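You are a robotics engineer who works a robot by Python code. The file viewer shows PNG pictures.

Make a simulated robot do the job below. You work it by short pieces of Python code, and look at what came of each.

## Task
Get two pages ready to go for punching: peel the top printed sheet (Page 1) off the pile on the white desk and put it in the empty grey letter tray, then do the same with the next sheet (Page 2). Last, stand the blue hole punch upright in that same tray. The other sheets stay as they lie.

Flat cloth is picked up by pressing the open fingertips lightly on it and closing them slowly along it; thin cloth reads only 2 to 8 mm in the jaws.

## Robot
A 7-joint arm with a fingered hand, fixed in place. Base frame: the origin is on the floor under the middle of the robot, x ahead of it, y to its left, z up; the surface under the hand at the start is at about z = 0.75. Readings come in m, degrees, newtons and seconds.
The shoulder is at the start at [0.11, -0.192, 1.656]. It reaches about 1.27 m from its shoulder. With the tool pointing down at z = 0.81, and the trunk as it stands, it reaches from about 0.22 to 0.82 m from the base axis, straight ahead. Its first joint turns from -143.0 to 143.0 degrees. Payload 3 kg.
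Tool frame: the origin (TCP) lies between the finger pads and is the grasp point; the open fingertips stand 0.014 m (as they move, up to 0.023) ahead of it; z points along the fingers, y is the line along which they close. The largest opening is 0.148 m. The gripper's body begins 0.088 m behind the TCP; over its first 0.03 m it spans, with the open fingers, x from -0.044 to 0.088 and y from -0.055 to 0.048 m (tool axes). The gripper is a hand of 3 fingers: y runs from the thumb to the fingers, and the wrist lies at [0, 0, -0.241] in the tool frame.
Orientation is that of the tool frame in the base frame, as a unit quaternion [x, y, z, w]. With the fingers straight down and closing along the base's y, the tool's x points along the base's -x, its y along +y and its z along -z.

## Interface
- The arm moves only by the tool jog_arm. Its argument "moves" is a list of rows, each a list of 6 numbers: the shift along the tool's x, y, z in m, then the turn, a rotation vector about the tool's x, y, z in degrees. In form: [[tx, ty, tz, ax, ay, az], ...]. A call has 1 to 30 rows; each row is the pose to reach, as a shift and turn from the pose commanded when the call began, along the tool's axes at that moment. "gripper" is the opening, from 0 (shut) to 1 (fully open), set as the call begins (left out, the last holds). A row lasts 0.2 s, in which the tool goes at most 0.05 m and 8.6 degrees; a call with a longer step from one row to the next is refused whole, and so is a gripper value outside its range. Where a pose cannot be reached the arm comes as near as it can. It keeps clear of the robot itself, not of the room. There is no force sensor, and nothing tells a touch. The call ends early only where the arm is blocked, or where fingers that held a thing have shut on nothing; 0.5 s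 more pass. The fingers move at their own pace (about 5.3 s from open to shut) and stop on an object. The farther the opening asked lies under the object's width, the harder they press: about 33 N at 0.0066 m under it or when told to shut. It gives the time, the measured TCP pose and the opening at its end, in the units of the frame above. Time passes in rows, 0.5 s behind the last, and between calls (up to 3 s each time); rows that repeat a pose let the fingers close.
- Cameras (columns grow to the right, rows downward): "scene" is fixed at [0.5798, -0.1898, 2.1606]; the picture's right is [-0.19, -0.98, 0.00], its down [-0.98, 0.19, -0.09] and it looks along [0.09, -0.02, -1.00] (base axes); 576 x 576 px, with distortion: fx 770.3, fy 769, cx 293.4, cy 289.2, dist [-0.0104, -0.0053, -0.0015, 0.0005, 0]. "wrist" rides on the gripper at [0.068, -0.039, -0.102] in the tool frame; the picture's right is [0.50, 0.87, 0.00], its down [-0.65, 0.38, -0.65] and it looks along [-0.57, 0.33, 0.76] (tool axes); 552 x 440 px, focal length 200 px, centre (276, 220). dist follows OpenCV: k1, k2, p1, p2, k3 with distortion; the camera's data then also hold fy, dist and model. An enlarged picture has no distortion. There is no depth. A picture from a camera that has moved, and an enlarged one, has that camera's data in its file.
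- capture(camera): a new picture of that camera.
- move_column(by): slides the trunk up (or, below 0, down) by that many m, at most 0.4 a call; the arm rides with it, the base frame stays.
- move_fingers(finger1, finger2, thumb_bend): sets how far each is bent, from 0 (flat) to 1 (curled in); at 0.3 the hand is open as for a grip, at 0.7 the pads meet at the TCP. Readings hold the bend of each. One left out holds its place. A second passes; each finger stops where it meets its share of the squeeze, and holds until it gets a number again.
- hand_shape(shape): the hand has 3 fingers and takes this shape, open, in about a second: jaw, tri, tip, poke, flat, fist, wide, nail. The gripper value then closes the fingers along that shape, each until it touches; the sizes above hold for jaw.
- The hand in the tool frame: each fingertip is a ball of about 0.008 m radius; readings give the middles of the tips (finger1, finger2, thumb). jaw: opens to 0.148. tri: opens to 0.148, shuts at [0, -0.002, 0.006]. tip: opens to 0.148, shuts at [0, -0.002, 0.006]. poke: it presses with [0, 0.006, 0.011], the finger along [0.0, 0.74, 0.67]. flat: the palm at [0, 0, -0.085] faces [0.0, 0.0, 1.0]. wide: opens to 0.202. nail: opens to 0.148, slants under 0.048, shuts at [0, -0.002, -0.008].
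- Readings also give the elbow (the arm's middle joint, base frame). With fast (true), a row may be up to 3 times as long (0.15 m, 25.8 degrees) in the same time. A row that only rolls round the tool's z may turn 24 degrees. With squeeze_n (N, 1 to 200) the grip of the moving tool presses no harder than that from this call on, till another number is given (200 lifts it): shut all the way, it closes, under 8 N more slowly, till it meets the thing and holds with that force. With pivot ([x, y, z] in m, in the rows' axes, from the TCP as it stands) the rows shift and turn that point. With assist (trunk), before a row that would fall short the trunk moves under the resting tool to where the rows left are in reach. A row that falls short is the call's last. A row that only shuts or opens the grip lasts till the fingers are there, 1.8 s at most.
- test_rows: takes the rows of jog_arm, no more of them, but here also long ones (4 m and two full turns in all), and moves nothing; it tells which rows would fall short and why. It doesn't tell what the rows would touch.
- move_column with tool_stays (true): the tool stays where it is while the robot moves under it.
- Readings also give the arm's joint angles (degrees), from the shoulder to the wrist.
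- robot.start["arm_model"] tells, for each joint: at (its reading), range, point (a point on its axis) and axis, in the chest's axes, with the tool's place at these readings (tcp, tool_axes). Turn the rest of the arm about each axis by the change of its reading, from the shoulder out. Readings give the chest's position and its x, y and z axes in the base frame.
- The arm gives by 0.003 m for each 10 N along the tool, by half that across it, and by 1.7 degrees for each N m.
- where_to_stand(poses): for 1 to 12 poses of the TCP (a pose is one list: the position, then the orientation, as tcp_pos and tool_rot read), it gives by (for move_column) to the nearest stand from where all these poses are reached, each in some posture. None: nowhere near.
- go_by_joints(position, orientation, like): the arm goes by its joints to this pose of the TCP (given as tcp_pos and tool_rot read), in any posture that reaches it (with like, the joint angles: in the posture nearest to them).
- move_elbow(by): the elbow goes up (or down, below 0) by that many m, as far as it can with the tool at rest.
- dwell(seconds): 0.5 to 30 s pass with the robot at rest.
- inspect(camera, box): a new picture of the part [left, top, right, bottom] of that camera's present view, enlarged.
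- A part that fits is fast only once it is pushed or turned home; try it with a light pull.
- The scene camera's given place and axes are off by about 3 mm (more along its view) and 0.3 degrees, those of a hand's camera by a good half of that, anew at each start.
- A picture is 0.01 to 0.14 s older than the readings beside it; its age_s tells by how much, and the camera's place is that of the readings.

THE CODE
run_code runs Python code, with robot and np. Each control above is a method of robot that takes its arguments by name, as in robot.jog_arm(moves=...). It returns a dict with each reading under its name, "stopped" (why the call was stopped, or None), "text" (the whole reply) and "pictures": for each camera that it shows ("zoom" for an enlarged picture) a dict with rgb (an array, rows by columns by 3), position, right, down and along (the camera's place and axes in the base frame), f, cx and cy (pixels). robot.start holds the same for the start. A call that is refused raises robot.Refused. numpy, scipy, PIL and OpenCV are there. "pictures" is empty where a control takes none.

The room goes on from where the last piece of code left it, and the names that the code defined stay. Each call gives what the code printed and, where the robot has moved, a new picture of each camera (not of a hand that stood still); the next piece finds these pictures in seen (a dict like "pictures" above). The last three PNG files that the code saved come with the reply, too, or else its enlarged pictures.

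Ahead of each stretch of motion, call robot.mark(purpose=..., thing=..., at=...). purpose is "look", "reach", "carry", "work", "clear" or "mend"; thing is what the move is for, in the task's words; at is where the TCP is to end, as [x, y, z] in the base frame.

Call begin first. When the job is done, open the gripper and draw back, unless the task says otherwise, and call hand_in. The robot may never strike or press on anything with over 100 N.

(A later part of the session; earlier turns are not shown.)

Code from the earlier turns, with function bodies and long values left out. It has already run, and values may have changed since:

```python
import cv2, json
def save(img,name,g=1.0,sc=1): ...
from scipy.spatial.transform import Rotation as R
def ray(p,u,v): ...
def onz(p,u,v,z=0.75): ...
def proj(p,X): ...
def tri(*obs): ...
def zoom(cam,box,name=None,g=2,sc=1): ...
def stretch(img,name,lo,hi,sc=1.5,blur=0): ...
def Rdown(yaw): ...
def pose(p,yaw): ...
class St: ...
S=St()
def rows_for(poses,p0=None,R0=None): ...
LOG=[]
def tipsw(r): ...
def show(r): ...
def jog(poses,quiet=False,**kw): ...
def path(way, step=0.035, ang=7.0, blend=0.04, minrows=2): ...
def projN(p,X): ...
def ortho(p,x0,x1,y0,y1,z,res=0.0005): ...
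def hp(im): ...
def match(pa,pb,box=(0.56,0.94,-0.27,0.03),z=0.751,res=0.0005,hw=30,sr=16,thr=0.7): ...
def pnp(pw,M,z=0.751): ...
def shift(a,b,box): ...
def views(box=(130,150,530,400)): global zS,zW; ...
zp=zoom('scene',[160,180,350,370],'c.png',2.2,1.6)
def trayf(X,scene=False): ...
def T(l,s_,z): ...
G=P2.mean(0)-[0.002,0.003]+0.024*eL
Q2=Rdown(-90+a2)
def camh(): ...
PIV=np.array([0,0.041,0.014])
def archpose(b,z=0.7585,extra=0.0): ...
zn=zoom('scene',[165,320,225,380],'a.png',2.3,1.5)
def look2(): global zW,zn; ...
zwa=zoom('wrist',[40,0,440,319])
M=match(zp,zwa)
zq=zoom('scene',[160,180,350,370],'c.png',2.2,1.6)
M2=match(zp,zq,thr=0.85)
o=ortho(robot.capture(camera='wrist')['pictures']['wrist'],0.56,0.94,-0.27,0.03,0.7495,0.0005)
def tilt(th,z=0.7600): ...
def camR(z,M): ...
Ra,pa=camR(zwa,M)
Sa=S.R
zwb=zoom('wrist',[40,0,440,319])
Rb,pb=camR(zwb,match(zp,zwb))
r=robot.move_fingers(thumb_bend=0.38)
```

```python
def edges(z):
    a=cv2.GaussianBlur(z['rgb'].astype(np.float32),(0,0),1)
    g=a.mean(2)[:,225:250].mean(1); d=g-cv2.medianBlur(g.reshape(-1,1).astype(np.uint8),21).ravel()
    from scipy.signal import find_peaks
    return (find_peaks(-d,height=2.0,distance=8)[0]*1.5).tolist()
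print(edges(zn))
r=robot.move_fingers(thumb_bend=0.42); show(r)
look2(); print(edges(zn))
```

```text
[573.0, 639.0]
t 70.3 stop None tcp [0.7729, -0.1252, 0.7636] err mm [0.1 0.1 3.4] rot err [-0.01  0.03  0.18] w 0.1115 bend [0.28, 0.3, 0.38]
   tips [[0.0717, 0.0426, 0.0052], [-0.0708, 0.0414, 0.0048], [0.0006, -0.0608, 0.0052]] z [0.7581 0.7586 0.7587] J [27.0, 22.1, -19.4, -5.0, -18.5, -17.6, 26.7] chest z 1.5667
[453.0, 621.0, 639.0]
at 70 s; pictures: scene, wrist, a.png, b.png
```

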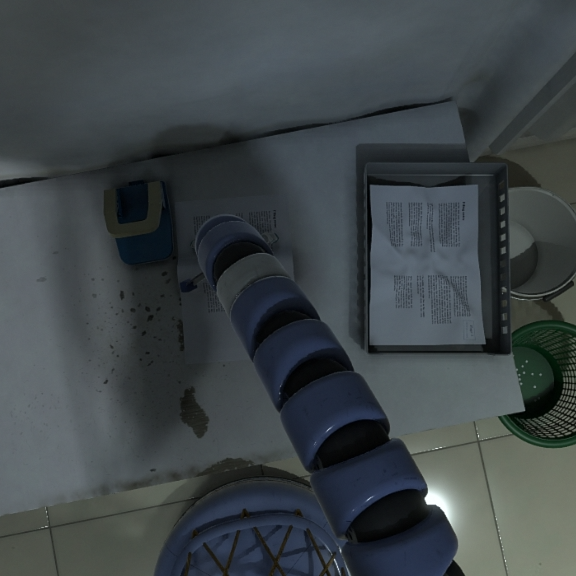

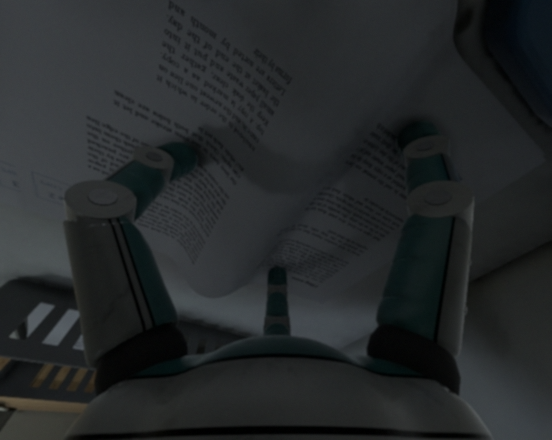

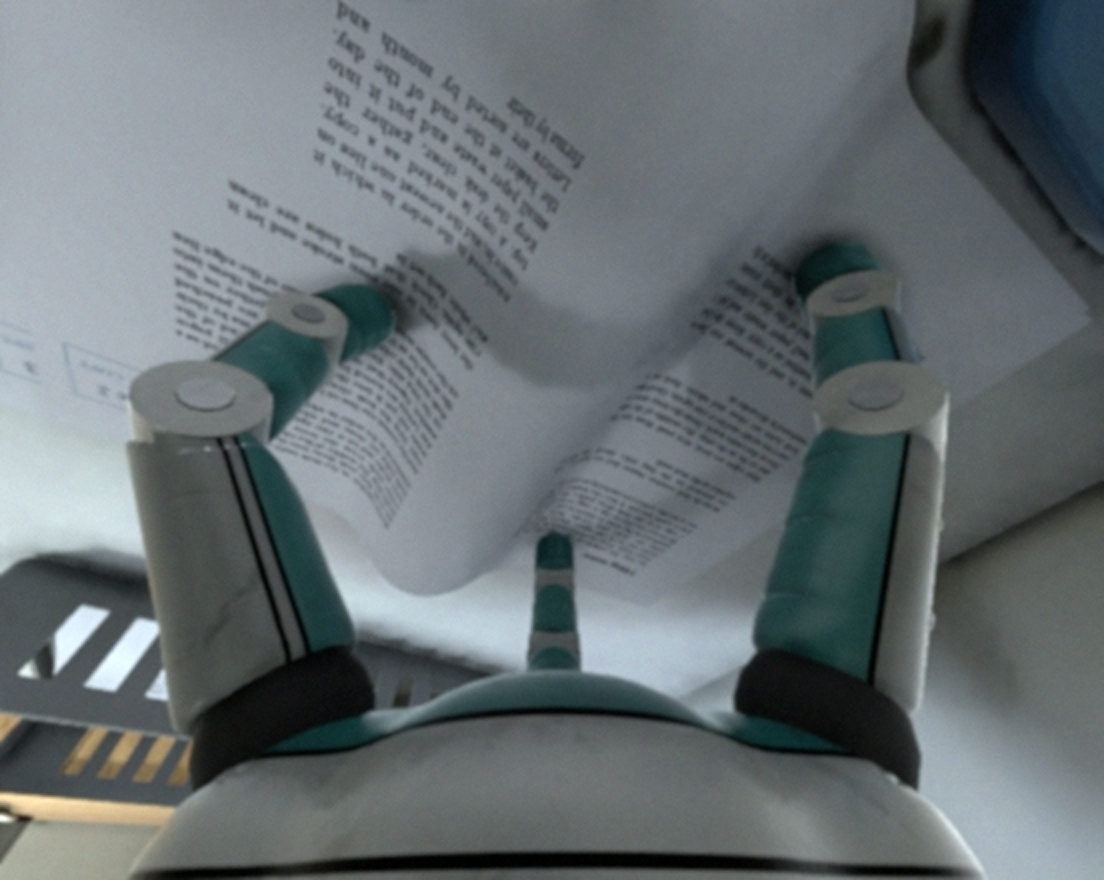

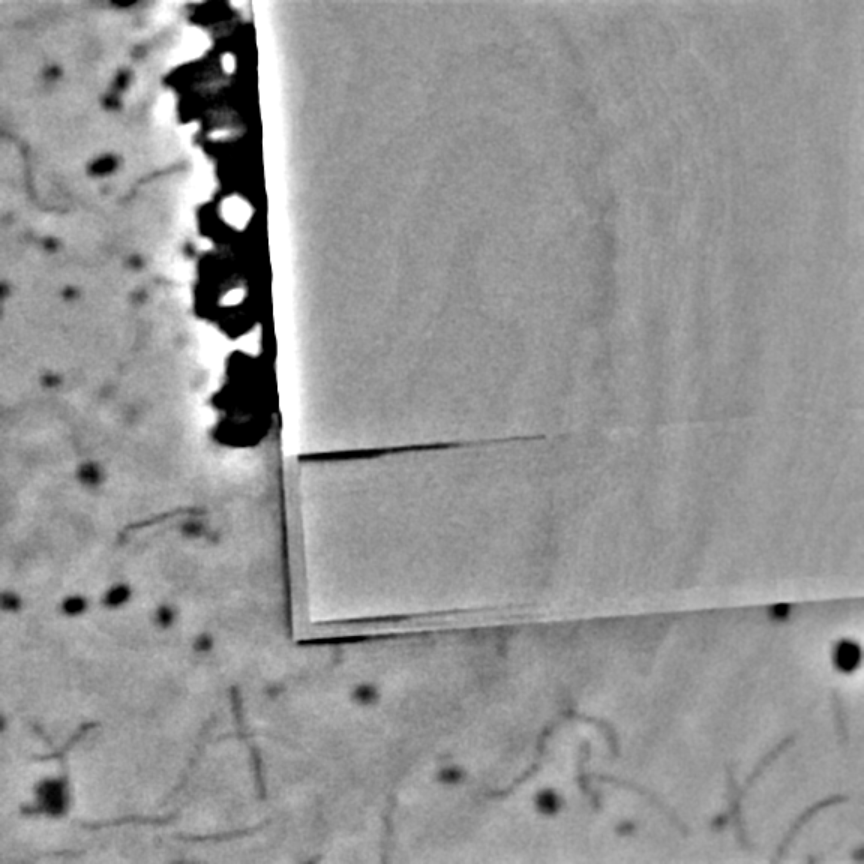

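```python
r=jog([tilt(0.62)])
r=robot.move_fingers(thumb_bend=0.48); show(r)
look2(); print(edges(zn))
```

```text
t 70.9 stop None tcp [0.7728, -0.125, 0.7636] err mm [-0.1  0.3  3.2] rot err [ 0.04 -0.22  0.18] w 0.1094 bend [0.29, 0.3, 0.39]
   tips [[0.0717, 0.0426, 0.0052], [-0.0708, 0.0414, 0.0048], [0.0002, -0.0588, 0.0044]] z [0.7582 0.7584 0.7596] J [27.1, 22.1, -19.4, -5.0, -18.5, -17.6, 26.6] chest z 1.5667
t 71.9 stop None tcp [0.7731, -0.125, 0.7636] err mm [0.2 0.3 3.2] rot err [ 0.11 -0.3   0.18] w 0.0989 bend [0.29, 0.3, 0.44]
   tips [[0.0717, 0.0426, 0.0052], [-0.0708, 0.0414, 0.0048], [0.0, -0.0462, 0.004]] z [0.7583 0.7584 0.7599] J [27.1, 22.1, -19.4, -5.1, -18.5, -17.5, 26.6] chest z 1.5667
[321.0, 532.5, 594.0]
at 72 s; pictures: scene, wrist, a.png, b.png
```

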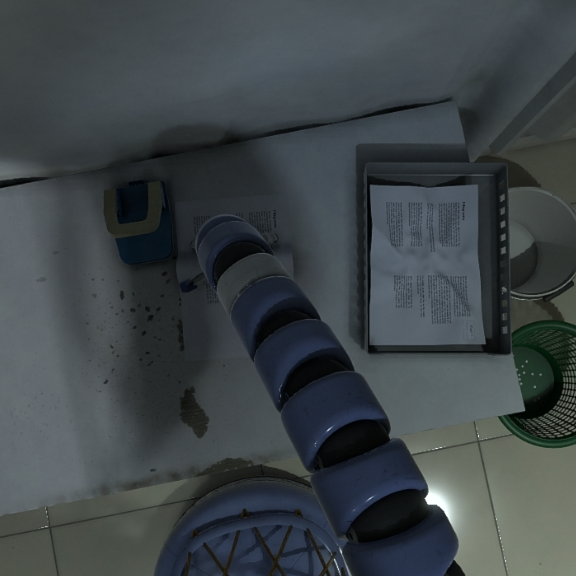

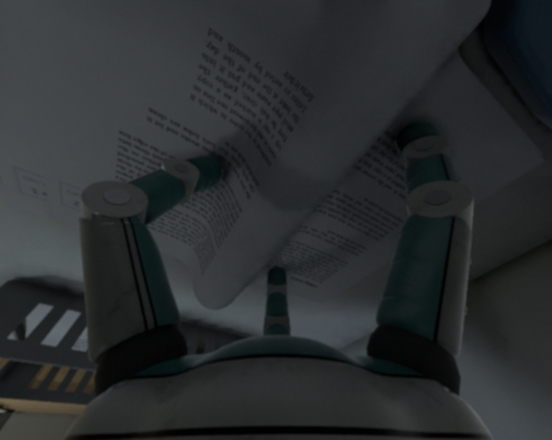

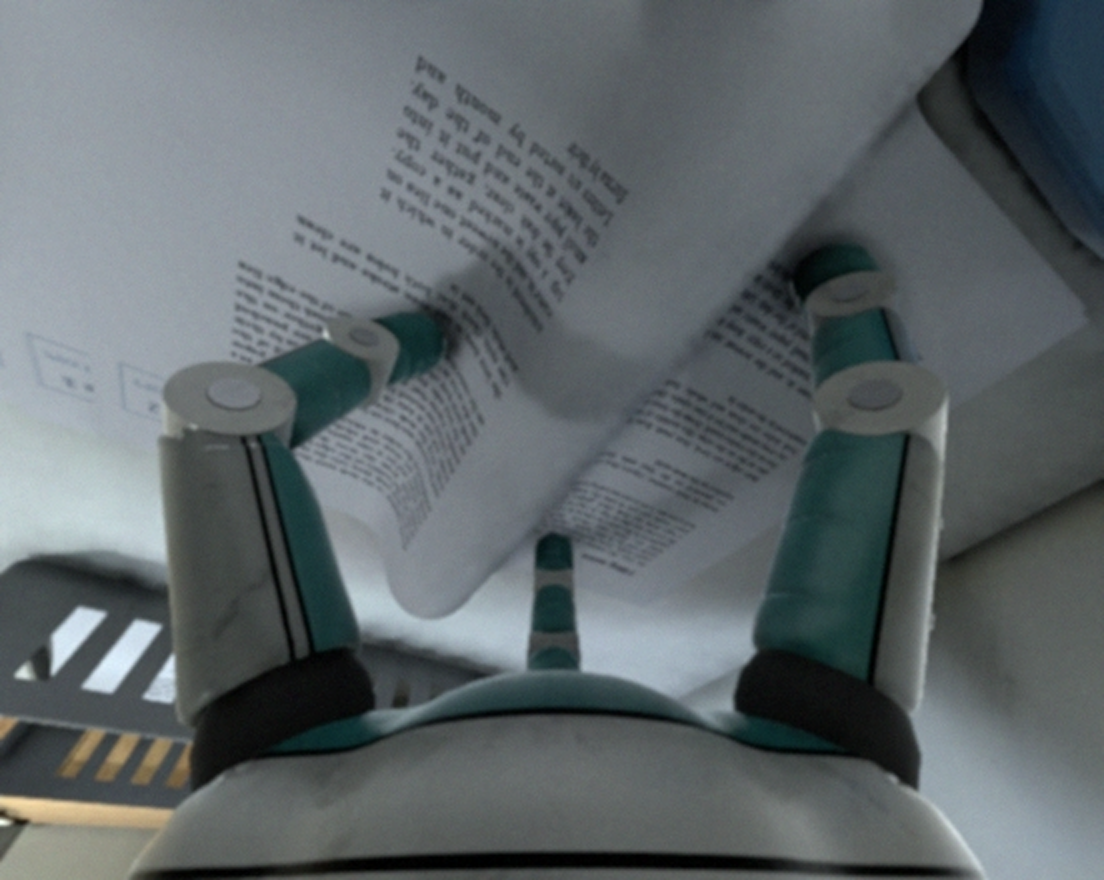

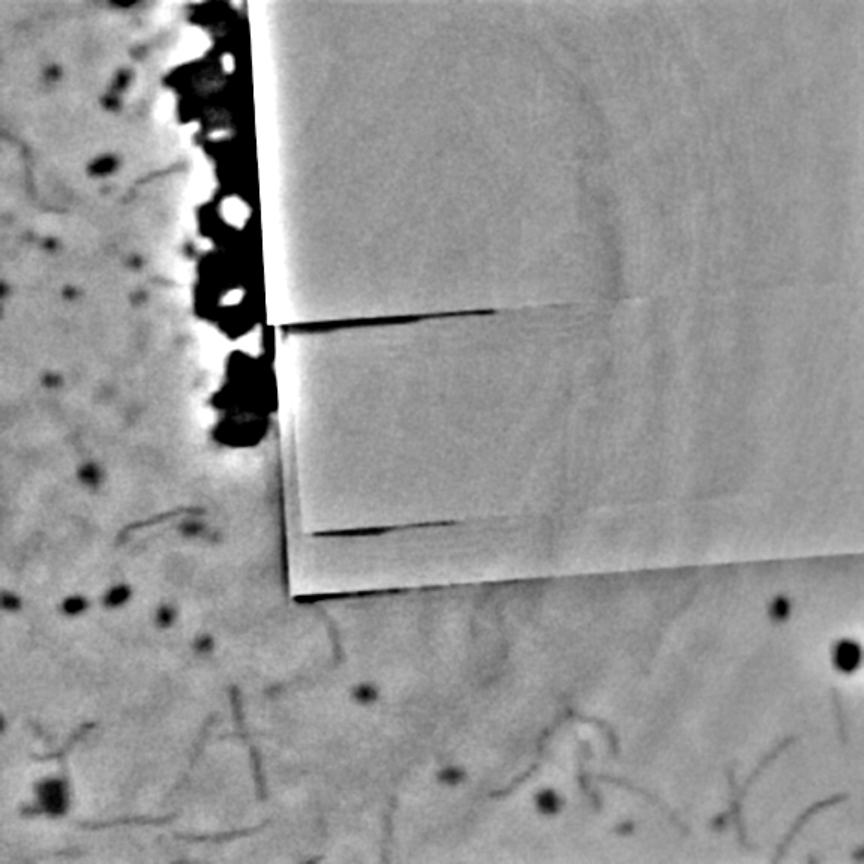

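```python
r=jog([tilt(t) for t in (0.72,0.82,0.92,0.95,0.95,0.95)])
look2(); print(edges(zn))
```

```text
t 73.2 stop None tcp [0.7725, -0.1252, 0.7636] err mm [-0.5  0.1  2.9] rot err [-0.15 -0.37  0.18] w 0.0992 bend [0.29, 0.3, 0.44]
   tips [[0.0717, 0.0426, 0.0052], [-0.071, 0.0404, 0.005], [0.0, -0.0462, 0.004]] z [0.7578 0.7583 0.7601] J [26.9, 22.0, -19.3, -4.8, -18.4, -17.8, 26.3] chest z 1.5667
[325.5, 535.5, 598.5]
at 73 s; pictures: scene, wrist, a.png, b.png
```

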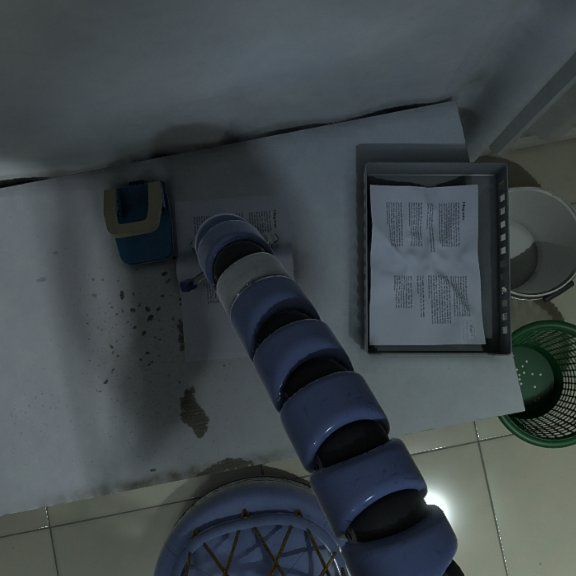

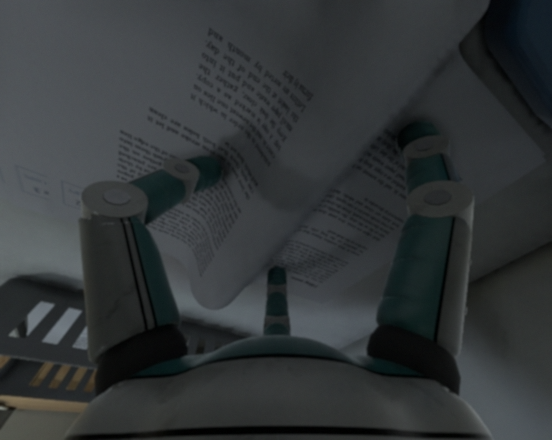

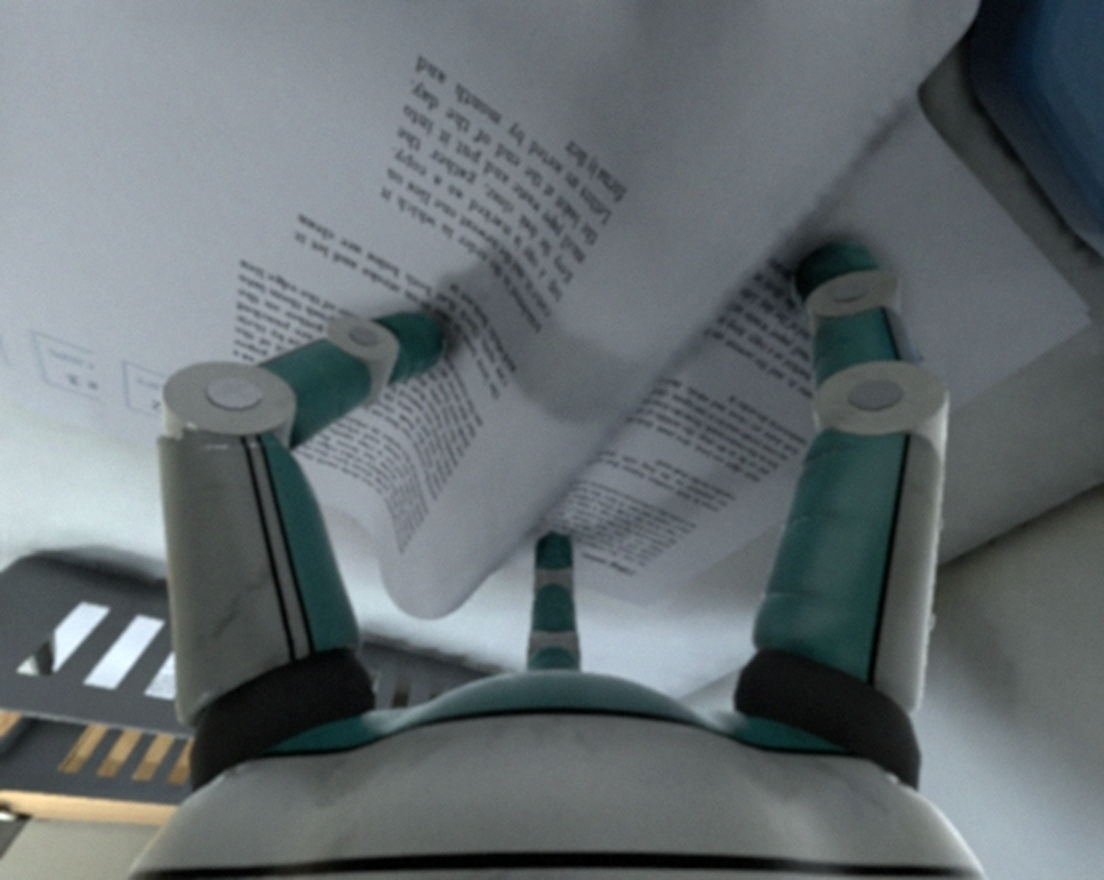

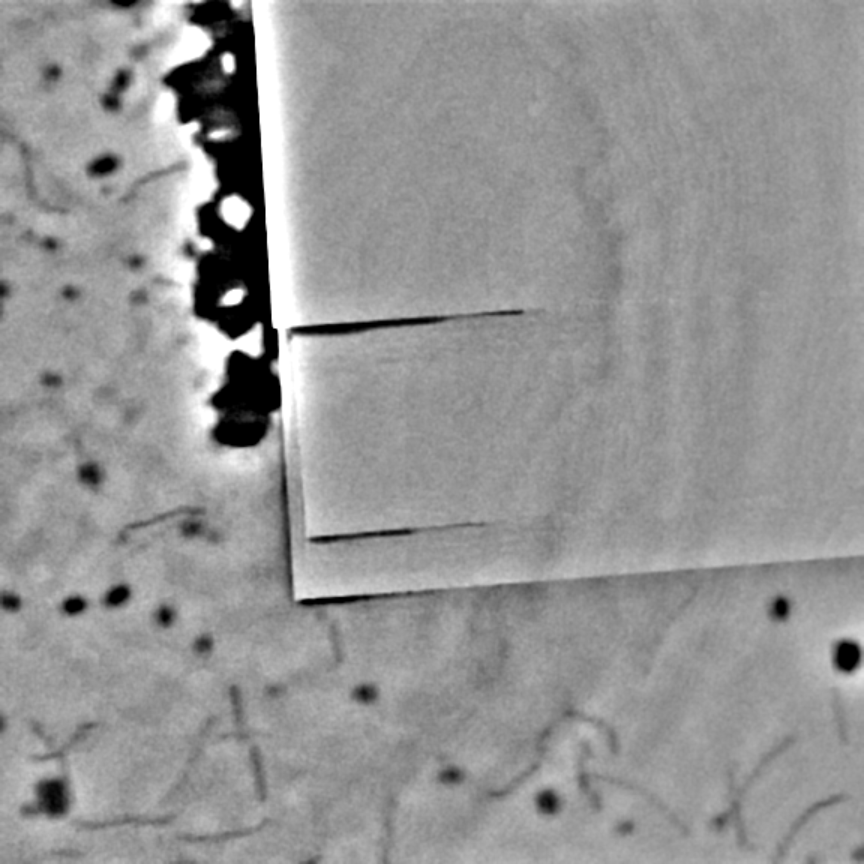

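```python
r=robot.move_fingers(thumb_bend=0.53); show(r)
look2(); print(edges(zn))
```

```text
t 74.1 stop None tcp [0.7723, -0.1252, 0.7638] err mm [-0.7  0.1  3.1] rot err [-0.06 -0.3   0.18] w 0.0931 bend [0.28, 0.3, 0.52]
   tips [[0.0717, 0.0426, 0.0052], [-0.071, 0.0404, 0.005], [-0.0002, -0.0387, 0.0042]] z [0.7581 0.7584 0.76  ] J [26.9, 22.0, -19.3, -4.8, -18.4, -17.9, 26.2] chest z 1.5667
[271.5, 523.5, 594.0]
at 74 s; pictures: scene, wrist, a.png, b.png
```

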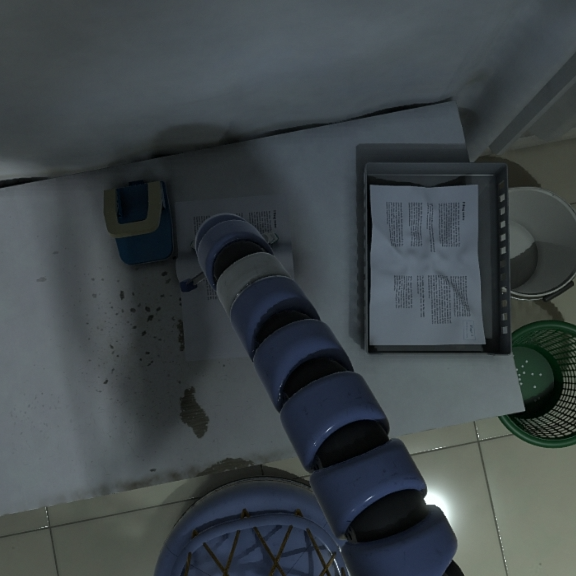

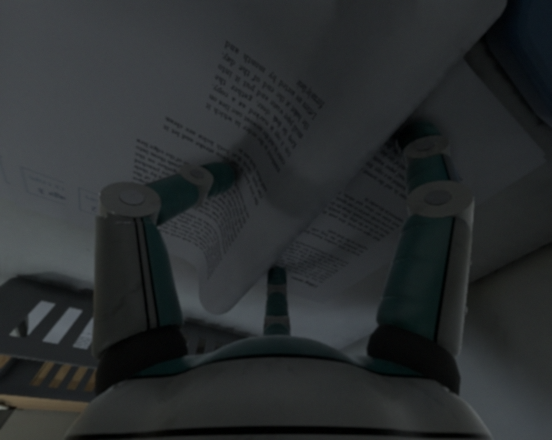

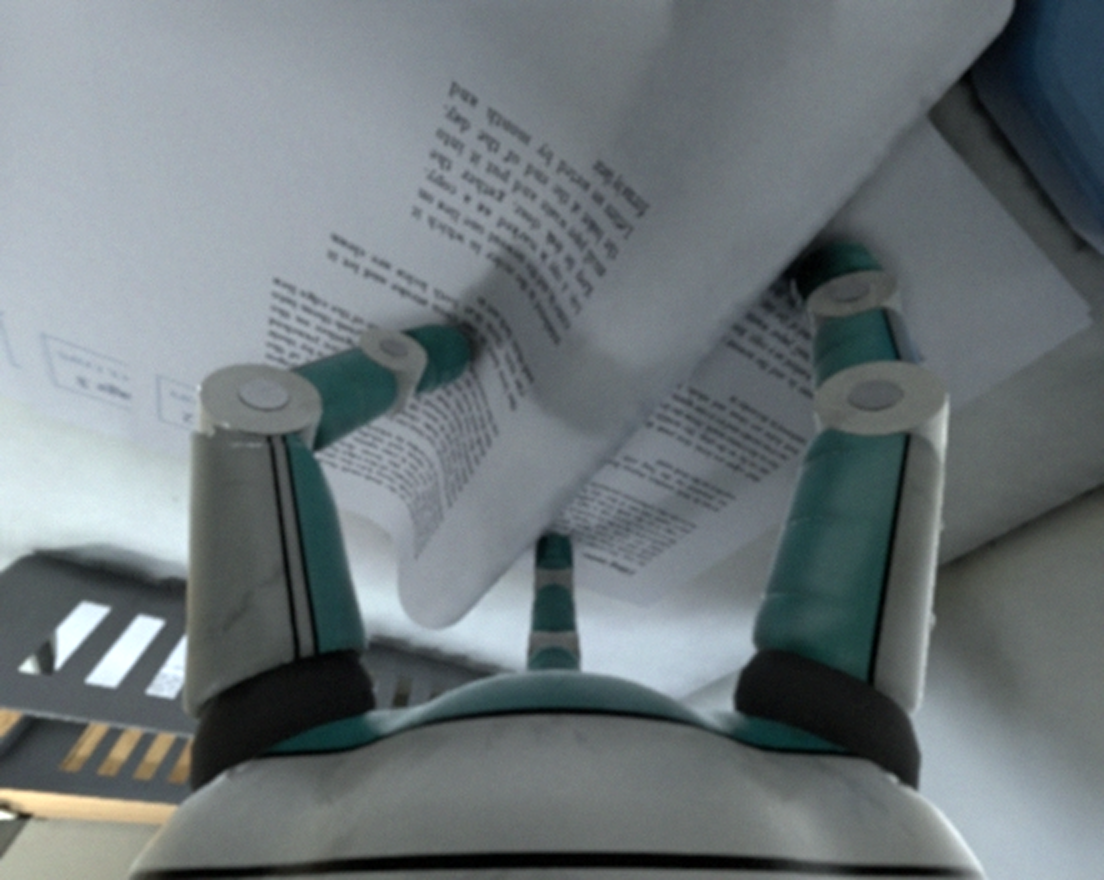

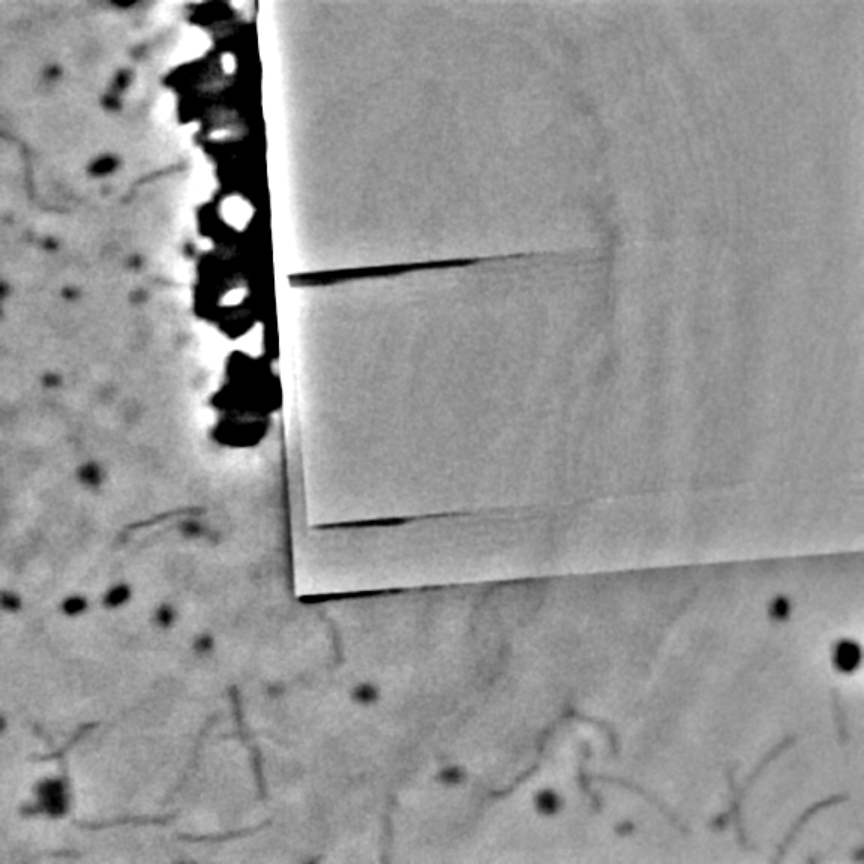

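```python
r=robot.move_fingers(thumb_bend=0.60); show(r)
look2(); print(edges(zn))
```

```text
t 75.1 stop None tcp [0.7717, -0.125, 0.7636] err mm [-1.3  0.3  2.9] rot err [-0.14 -0.21  0.27] w 0.0846 bend [0.28, 0.3, 0.59]
   tips [[0.0717, 0.0426, 0.0052], [-0.071, 0.0404, 0.005], [0.0011, -0.0257, 0.0051]] z [0.7577 0.7582 0.7588] J [26.8, 21.9, -19.3, -4.7, -18.4, -18.0, 26.2] chest z 1.5667
[181.5, 433.5, 504.0]
at 75 s; pictures: scene, wrist, a.png, b.png
```

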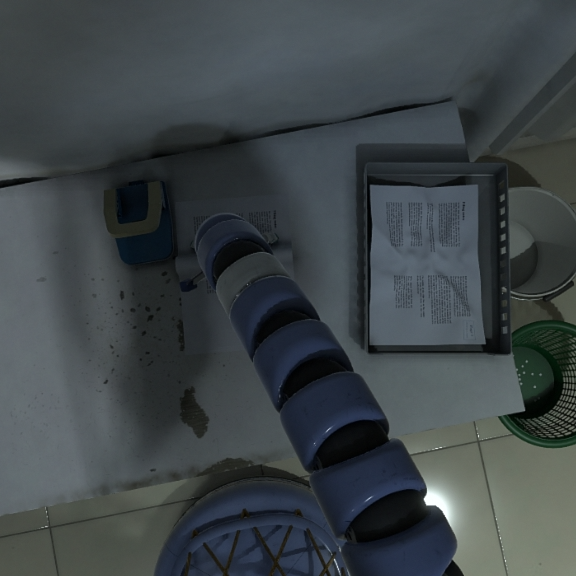

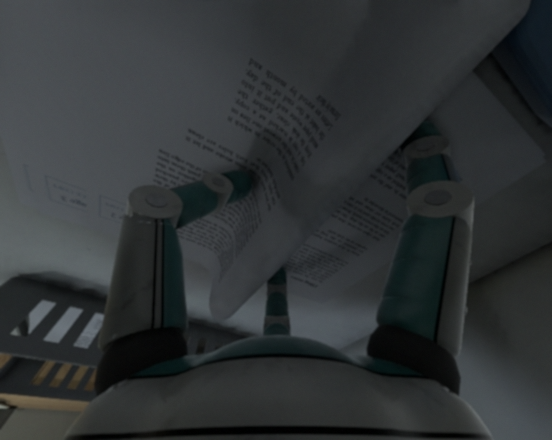

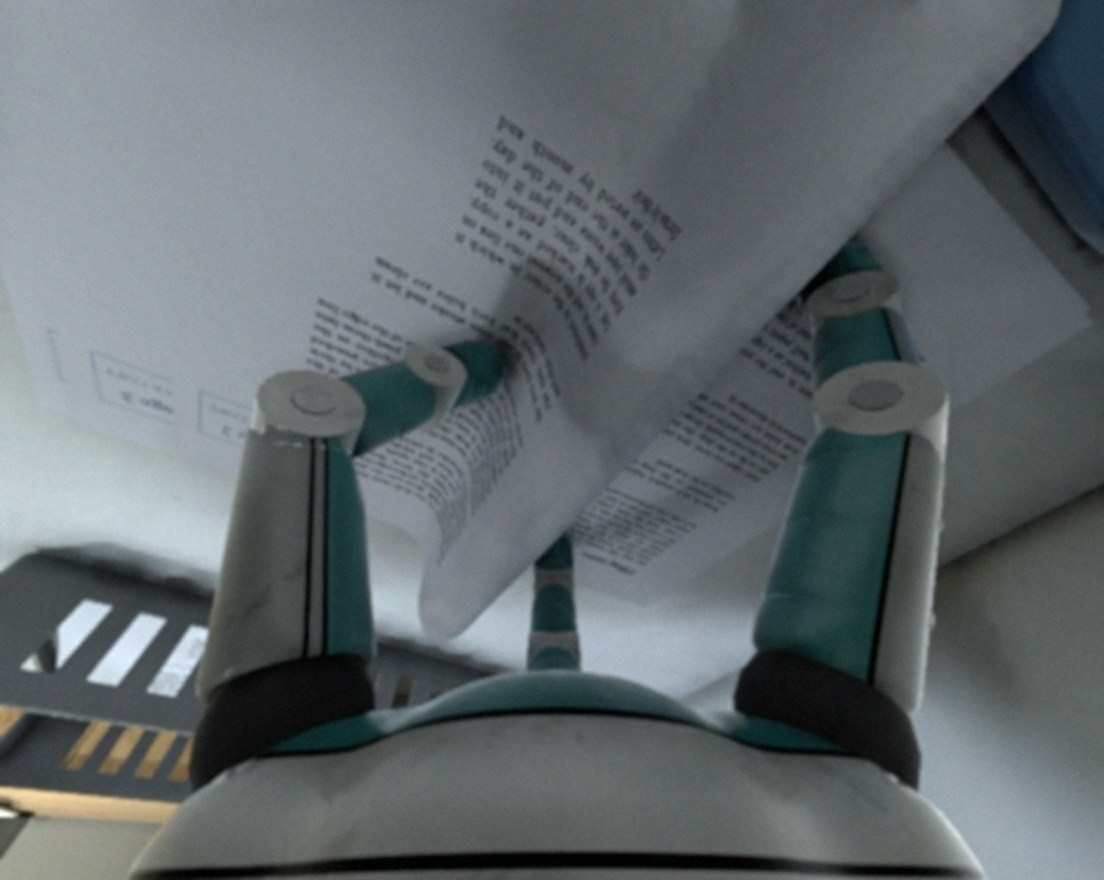

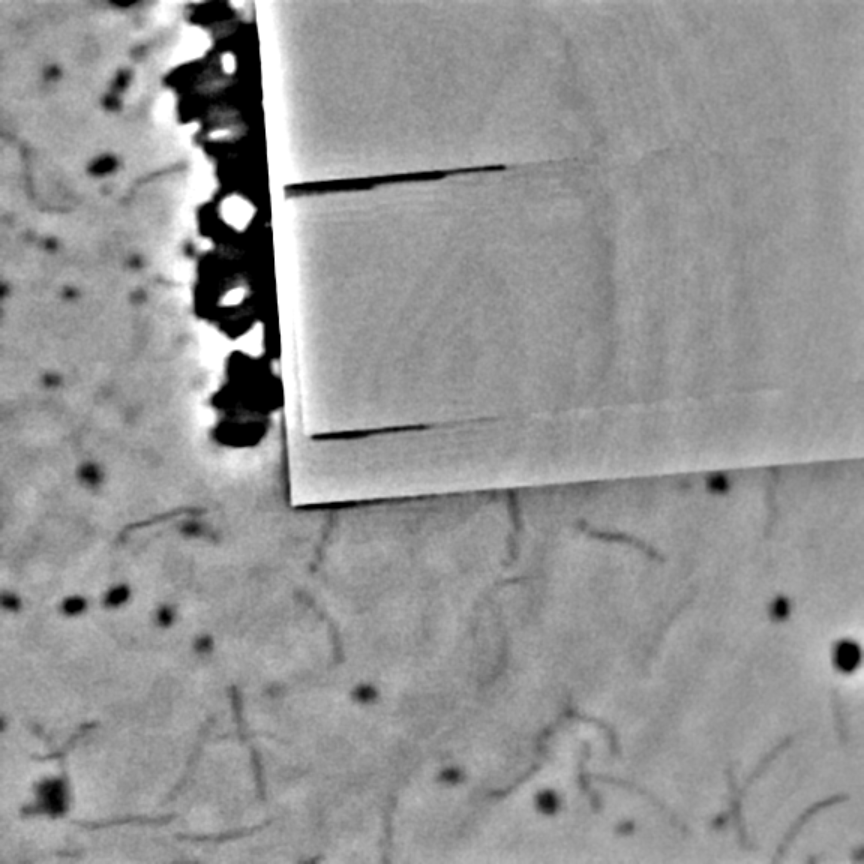

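```python
th=0.95
for k in range(6):
    r=jog([tilt(th+0.15),tilt(th+0.3),tilt(th+0.3)]); th+=0.3
    zn=zoom('scene',[165,320,225,380]); e=edges(zn); print(th,e)
    if len(e)!=3 or e[1]>460: break
look2()
```

```text
t 76.0 stop None tcp [0.7737, -0.1253, 0.7652] err mm [ 0.7 -0.   4.3] rot err [-0.06  0.05  0.27] w 0.0846 bend [0.29, 0.3, 0.59]
   tips [[0.0717, 0.0426, 0.0052], [-0.071, 0.0404, 0.005], [-0.0002, -0.0269, 0.0051]] z [0.759  0.7594 0.7607] J [26.4, 21.6, -18.9, -4.0, -18.1, -18.7, 24.9] chest z 1.5667
1.25 [166.5, 418.5, 489.0]
t 76.6 stop None tcp [0.7736, -0.1253, 0.7652] err mm [0.5 0.  4.1] rot err [-0.09 -0.25  0.27] w 0.0846 bend [0.29, 0.3, 0.59]
   tips [[0.0717, 0.0426, 0.0052], [-0.071, 0.0404, 0.005], [-0.0002, -0.0269, 0.0051]] z [0.759  0.7594 0.7607] J [26.4, 21.6, -18.9, -4.0, -18.1, -18.7, 24.9] chest z 1.5667
1.55 [166.5, 418.5, 489.0]
t 77.4 stop None tcp [0.7737, -0.1251, 0.7653] err mm [0.5 0.2 4. ] rot err [ 0.05 -0.23  0.02] w 0.0846 bend [0.29, 0.3, 0.59]
   tips [[0.072, 0.0425, 0.0053], [-0.071, 0.0404, 0.005], [-0.0002, -0.0269, 0.0051]] z [0.7589 0.7591 0.761 ] J [26.3, 21.4, -18.7, -3.7, -17.9, -19.0, 24.7] chest z 1.5667
1.85 [165.0, 417.0, 486.0, 693.0]
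at 77 s; pictures: scene, wrist, a.png, b.png
```

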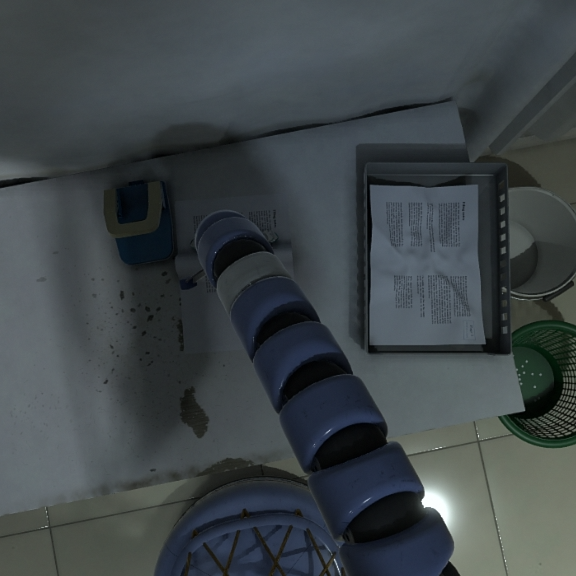

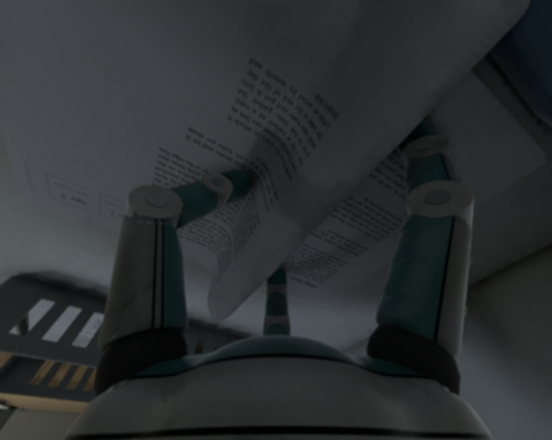

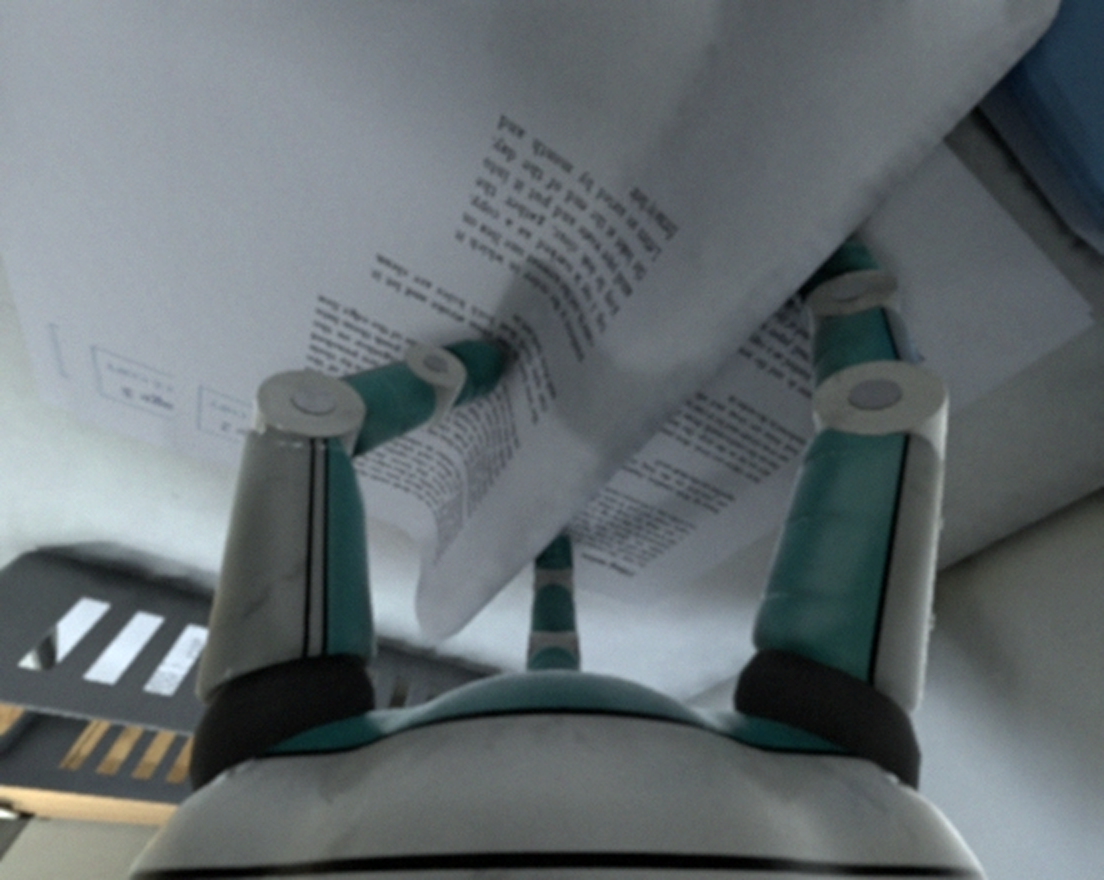

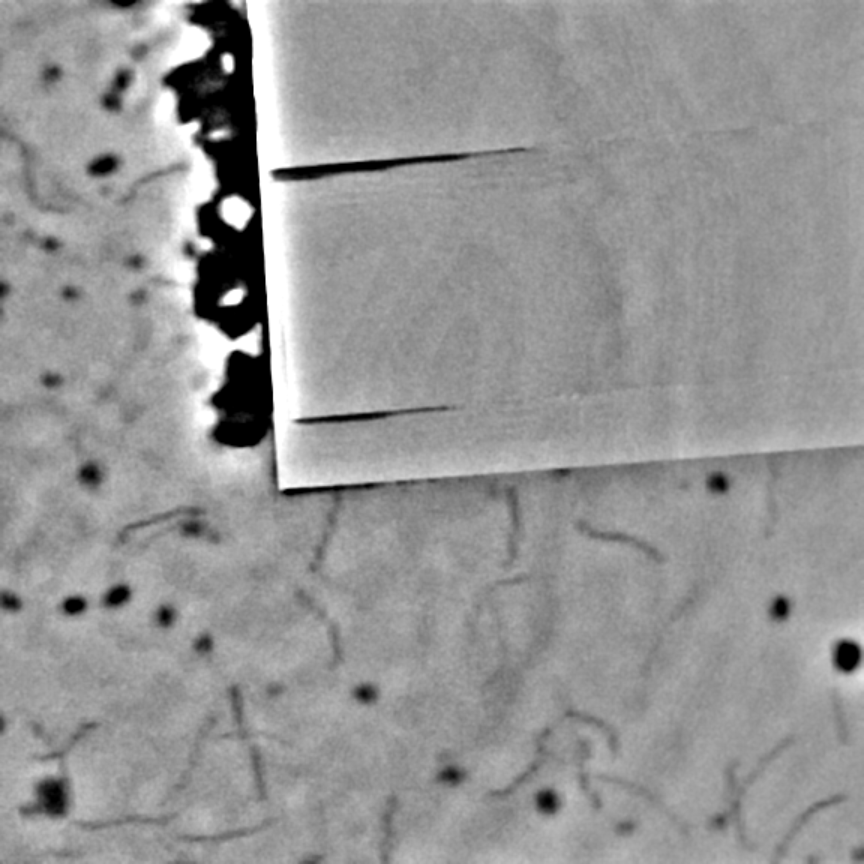

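```python
zc_=0.7600
for k in range(7):
    zc_=max(0.7594,zc_-0.0003)
    r=jog([tilt(th+0.2,zc_),tilt(th+0.4,zc_),tilt(th+0.4,zc_)]); th+=0.4
    zn=zoom('scene',[165,320,225,380]); e=[x for x in edges(zn) if x<675]; print(th,e)
    if len(e)!=3 or e[1]>450 or e[2]>520: break
look2()
zq=zoom('scene',[160,180,350,370],'c.png',2.2,1.6)
```

```text
t 78.2 stop None tcp [0.7733, -0.1254, 0.7654] err mm [-0.  -0.1  4.1] rot err [-0.13 -0.3   0.02] w 0.085 bend [0.28, 0.3, 0.6]
   tips [[0.0718, 0.0429, 0.0048], [-0.0701, 0.0422, 0.0045], [0.0003, -0.0258, 0.005]] z [0.759  0.7596 0.7613] J [26.0, 21.3, -18.5, -3.5, -17.9, -19.3, 24.4] chest z 1.5667
2.25 [166.5, 417.0, 487.5]
t 78.9 stop None tcp [0.7735, -0.1254, 0.7654] err mm [ 0.1 -0.1  4.1] rot err [-0.08 -0.45  0.02] w 0.0849 bend [0.28, 0.3, 0.6]
   tips [[0.0718, 0.0429, 0.0048], [-0.0708, 0.042, 0.0054], [0.0003, -0.0258, 0.005]] z [0.7589 0.7584 0.7614] J [25.8, 21.1, -18.4, -3.2, -17.7, -19.5, 23.8] chest z 1.5668
2.65 [165.0, 417.0, 486.0]
t 79.7 stop None tcp [0.7734, -0.1254, 0.7655] err mm [-0.1 -0.1  3.9] rot err [ 0.13 -0.62  0.01] w 0.085 bend [0.28, 0.3, 0.6]
   tips [[0.0718, 0.0429, 0.0048], [-0.0708, 0.042, 0.0054], [0.0003, -0.0258, 0.005]] z [0.7591 0.7581 0.7616] J [25.6, 21.0, -18.3, -3.0, -17.6, -19.8, 23.5] chest z 1.5667
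3.05 [165.0, 417.0, 486.0]
t 80.5 stop None tcp [0.7732, -0.1247, 0.7655] err mm [-0.4  0.7  3.7] rot err [-0.04 -0.53  0.18] w 0.0845 bend [0.29, 0.3, 0.6]
   tips [[0.0718, 0.0429, 0.0048], [-0.0708, 0.042, 0.0054], [0.0003, -0.0258, 0.005]] z [0.7585 0.7579 0.7618] J [24.7, 20.6, -17.7, -2.2, -17.4, -20.6, 22.4] chest z 1.5668
3.4499999999999997 [163.5, 414.0, 486.0]
t 81.1 stop None tcp [0.7731, -0.1247, 0.7655] err mm [-0.7  0.7  3.4] rot err [-0.08 -0.92  0.18] w 0.0849 bend [0.29, 0.3, 0.6]
   tips [[0.0718, 0.0429, 0.0048], [-0.0708, 0.042, 0.0054], [0.0003, -0.0258, 0.005]] z [0.7585 0.7579 0.7618] J [24.9, 20.7, -17.8, -2.3, -17.4, -20.5, 22.5] chest z 1.5667
3.8499999999999996 [163.5, 415.5, 487.5]
t 82.0 stop None tcp [0.7734, -0.1246, 0.7658] err mm [-0.5  0.8  3.4] rot err [ 0.15 -0.77  0.17] w 0.0845 bend [0.29, 0.3, 0.6]
   tips [[0.0718, 0.0429, 0.0048], [-0.0708, 0.042, 0.0054], [0.0003, -0.0258, 0.005]] z [0.7587 0.7576 0.7624] J [24.4, 20.4, -17.4, -1.7, -17.0, -21.1, 21.5] chest z 1.5667
4.25 [163.5, 414.0, 487.5]
t 82.7 stop None tcp [0.7752, -0.1254, 0.7661] err mm [ 1.2 -0.   3.4] rot err [-0.03 -0.67  0.26] w 0.0846 bend [0.29, 0.3, 0.6]
   tips [[0.0728, 0.0418, 0.0051], [-0.071, 0.0413, 0.0052], [0.0003, -0.0266, 0.0058]] z [0.7582 0.758  0.7622] J [23.1, 20.0, -16.7, -0.9, -16.7, -21.9, 20.5] chest z 1.5667
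4.65 [160.5, 412.5, 487.5]
at 83 s; pictures: scene, wrist, a.png, b.png, c.png
```

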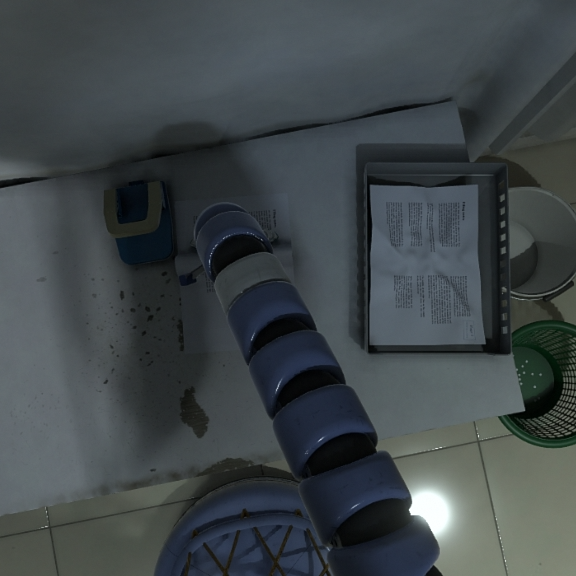

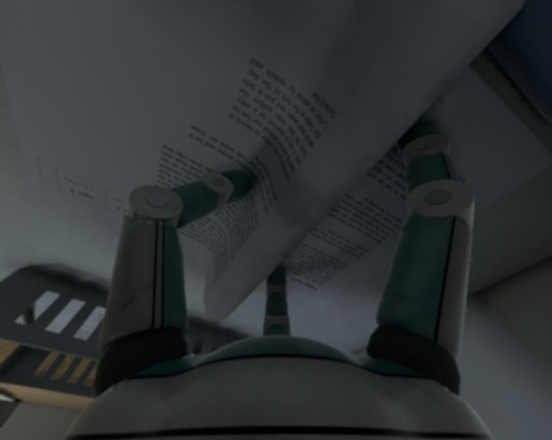

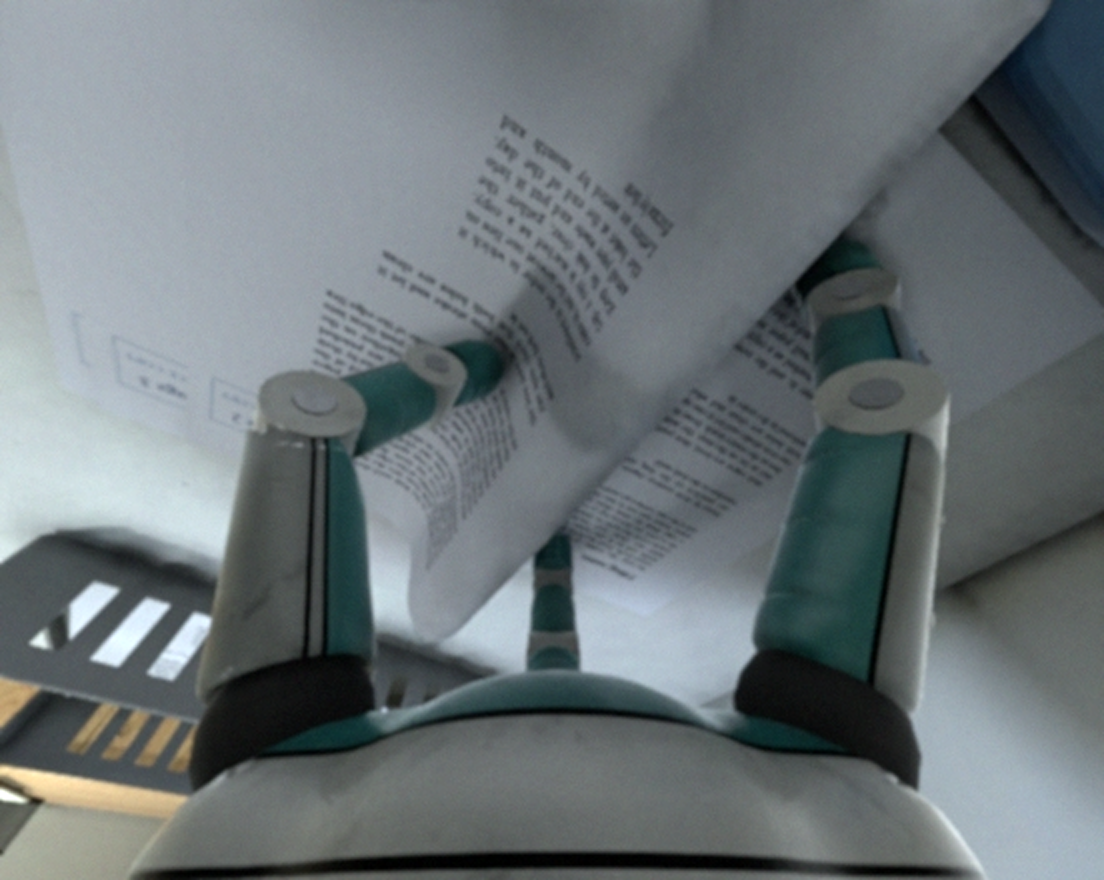

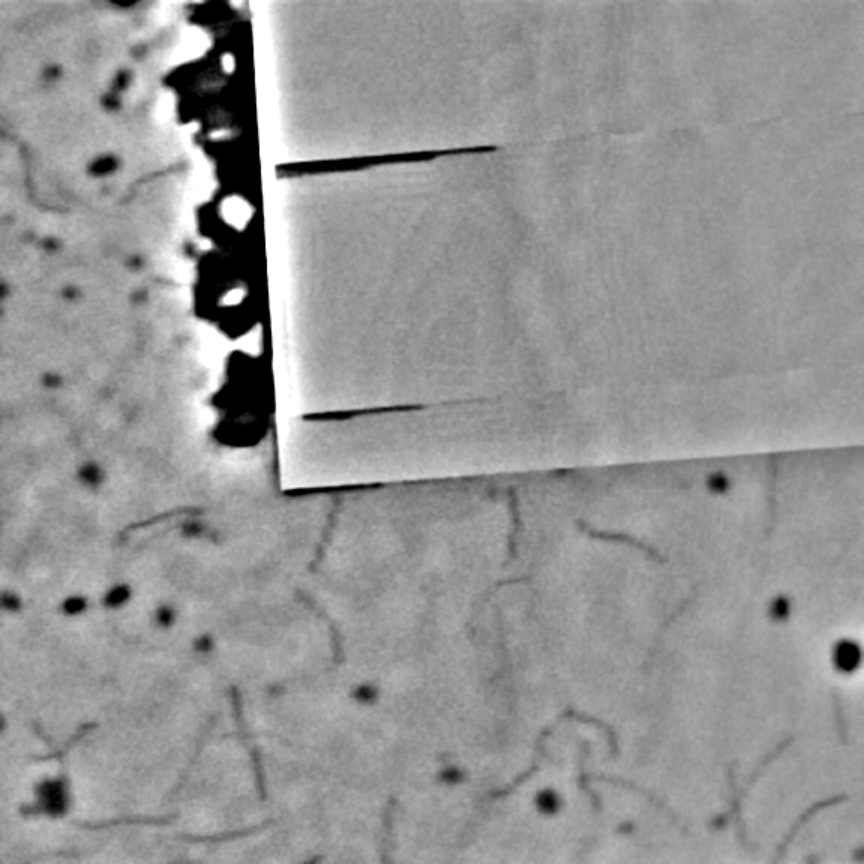

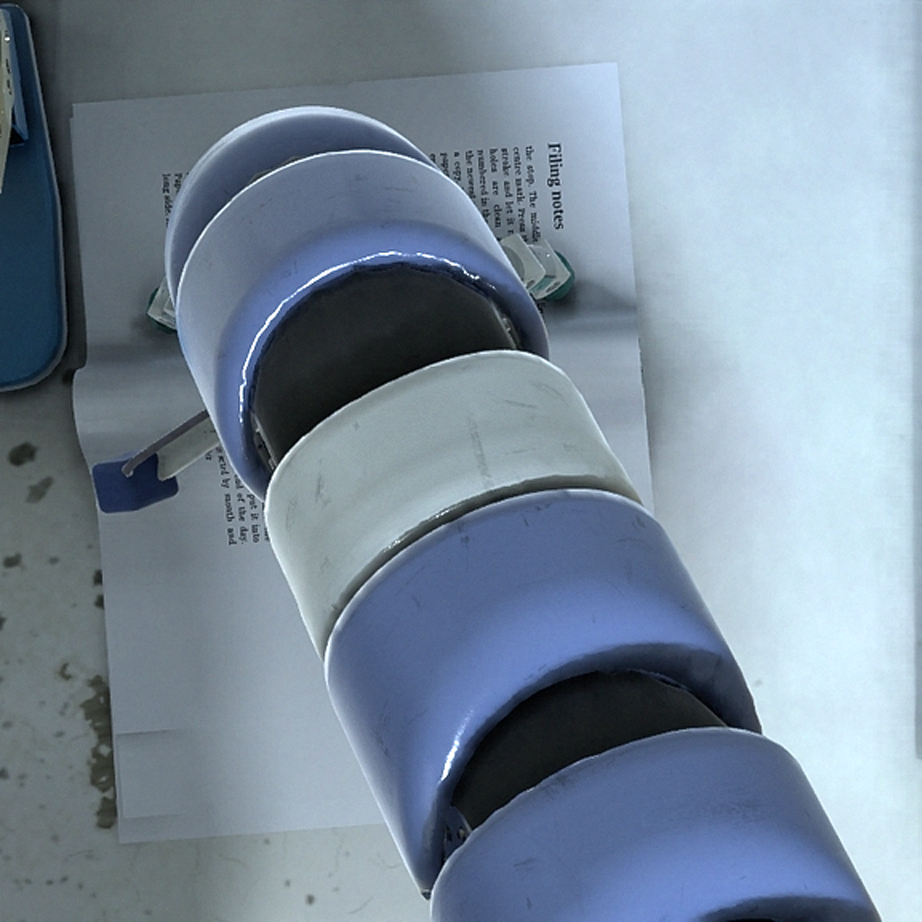

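```python
r=jog([tilt(t,0.7596) for t in np.linspace(th+0.4,th+3.2,8)]); th+=3.2
look2(); print(th,edges(zn))
```

```text
t 84.9 stop None tcp [0.7787, -0.1249, 0.7692] err mm [3.7 0.6 4.1] rot err [ 0.13 -0.63  0.16] w 0.0833 bend [0.29, 0.3, 0.6]
   tips [[0.0716, 0.0409, 0.0055], [-0.0709, 0.0394, 0.0049], [0.0001, -0.025, 0.0051]] z [0.7588 0.7591 0.7673] J [12.2, 19.8, -10.3, 1.1, -9.3, -24.2, 15.5] chest z 1.5667
7.8500000000000005 [147.0, 625.5]
at 85 s; pictures: scene, wrist, a.png, b.png
```

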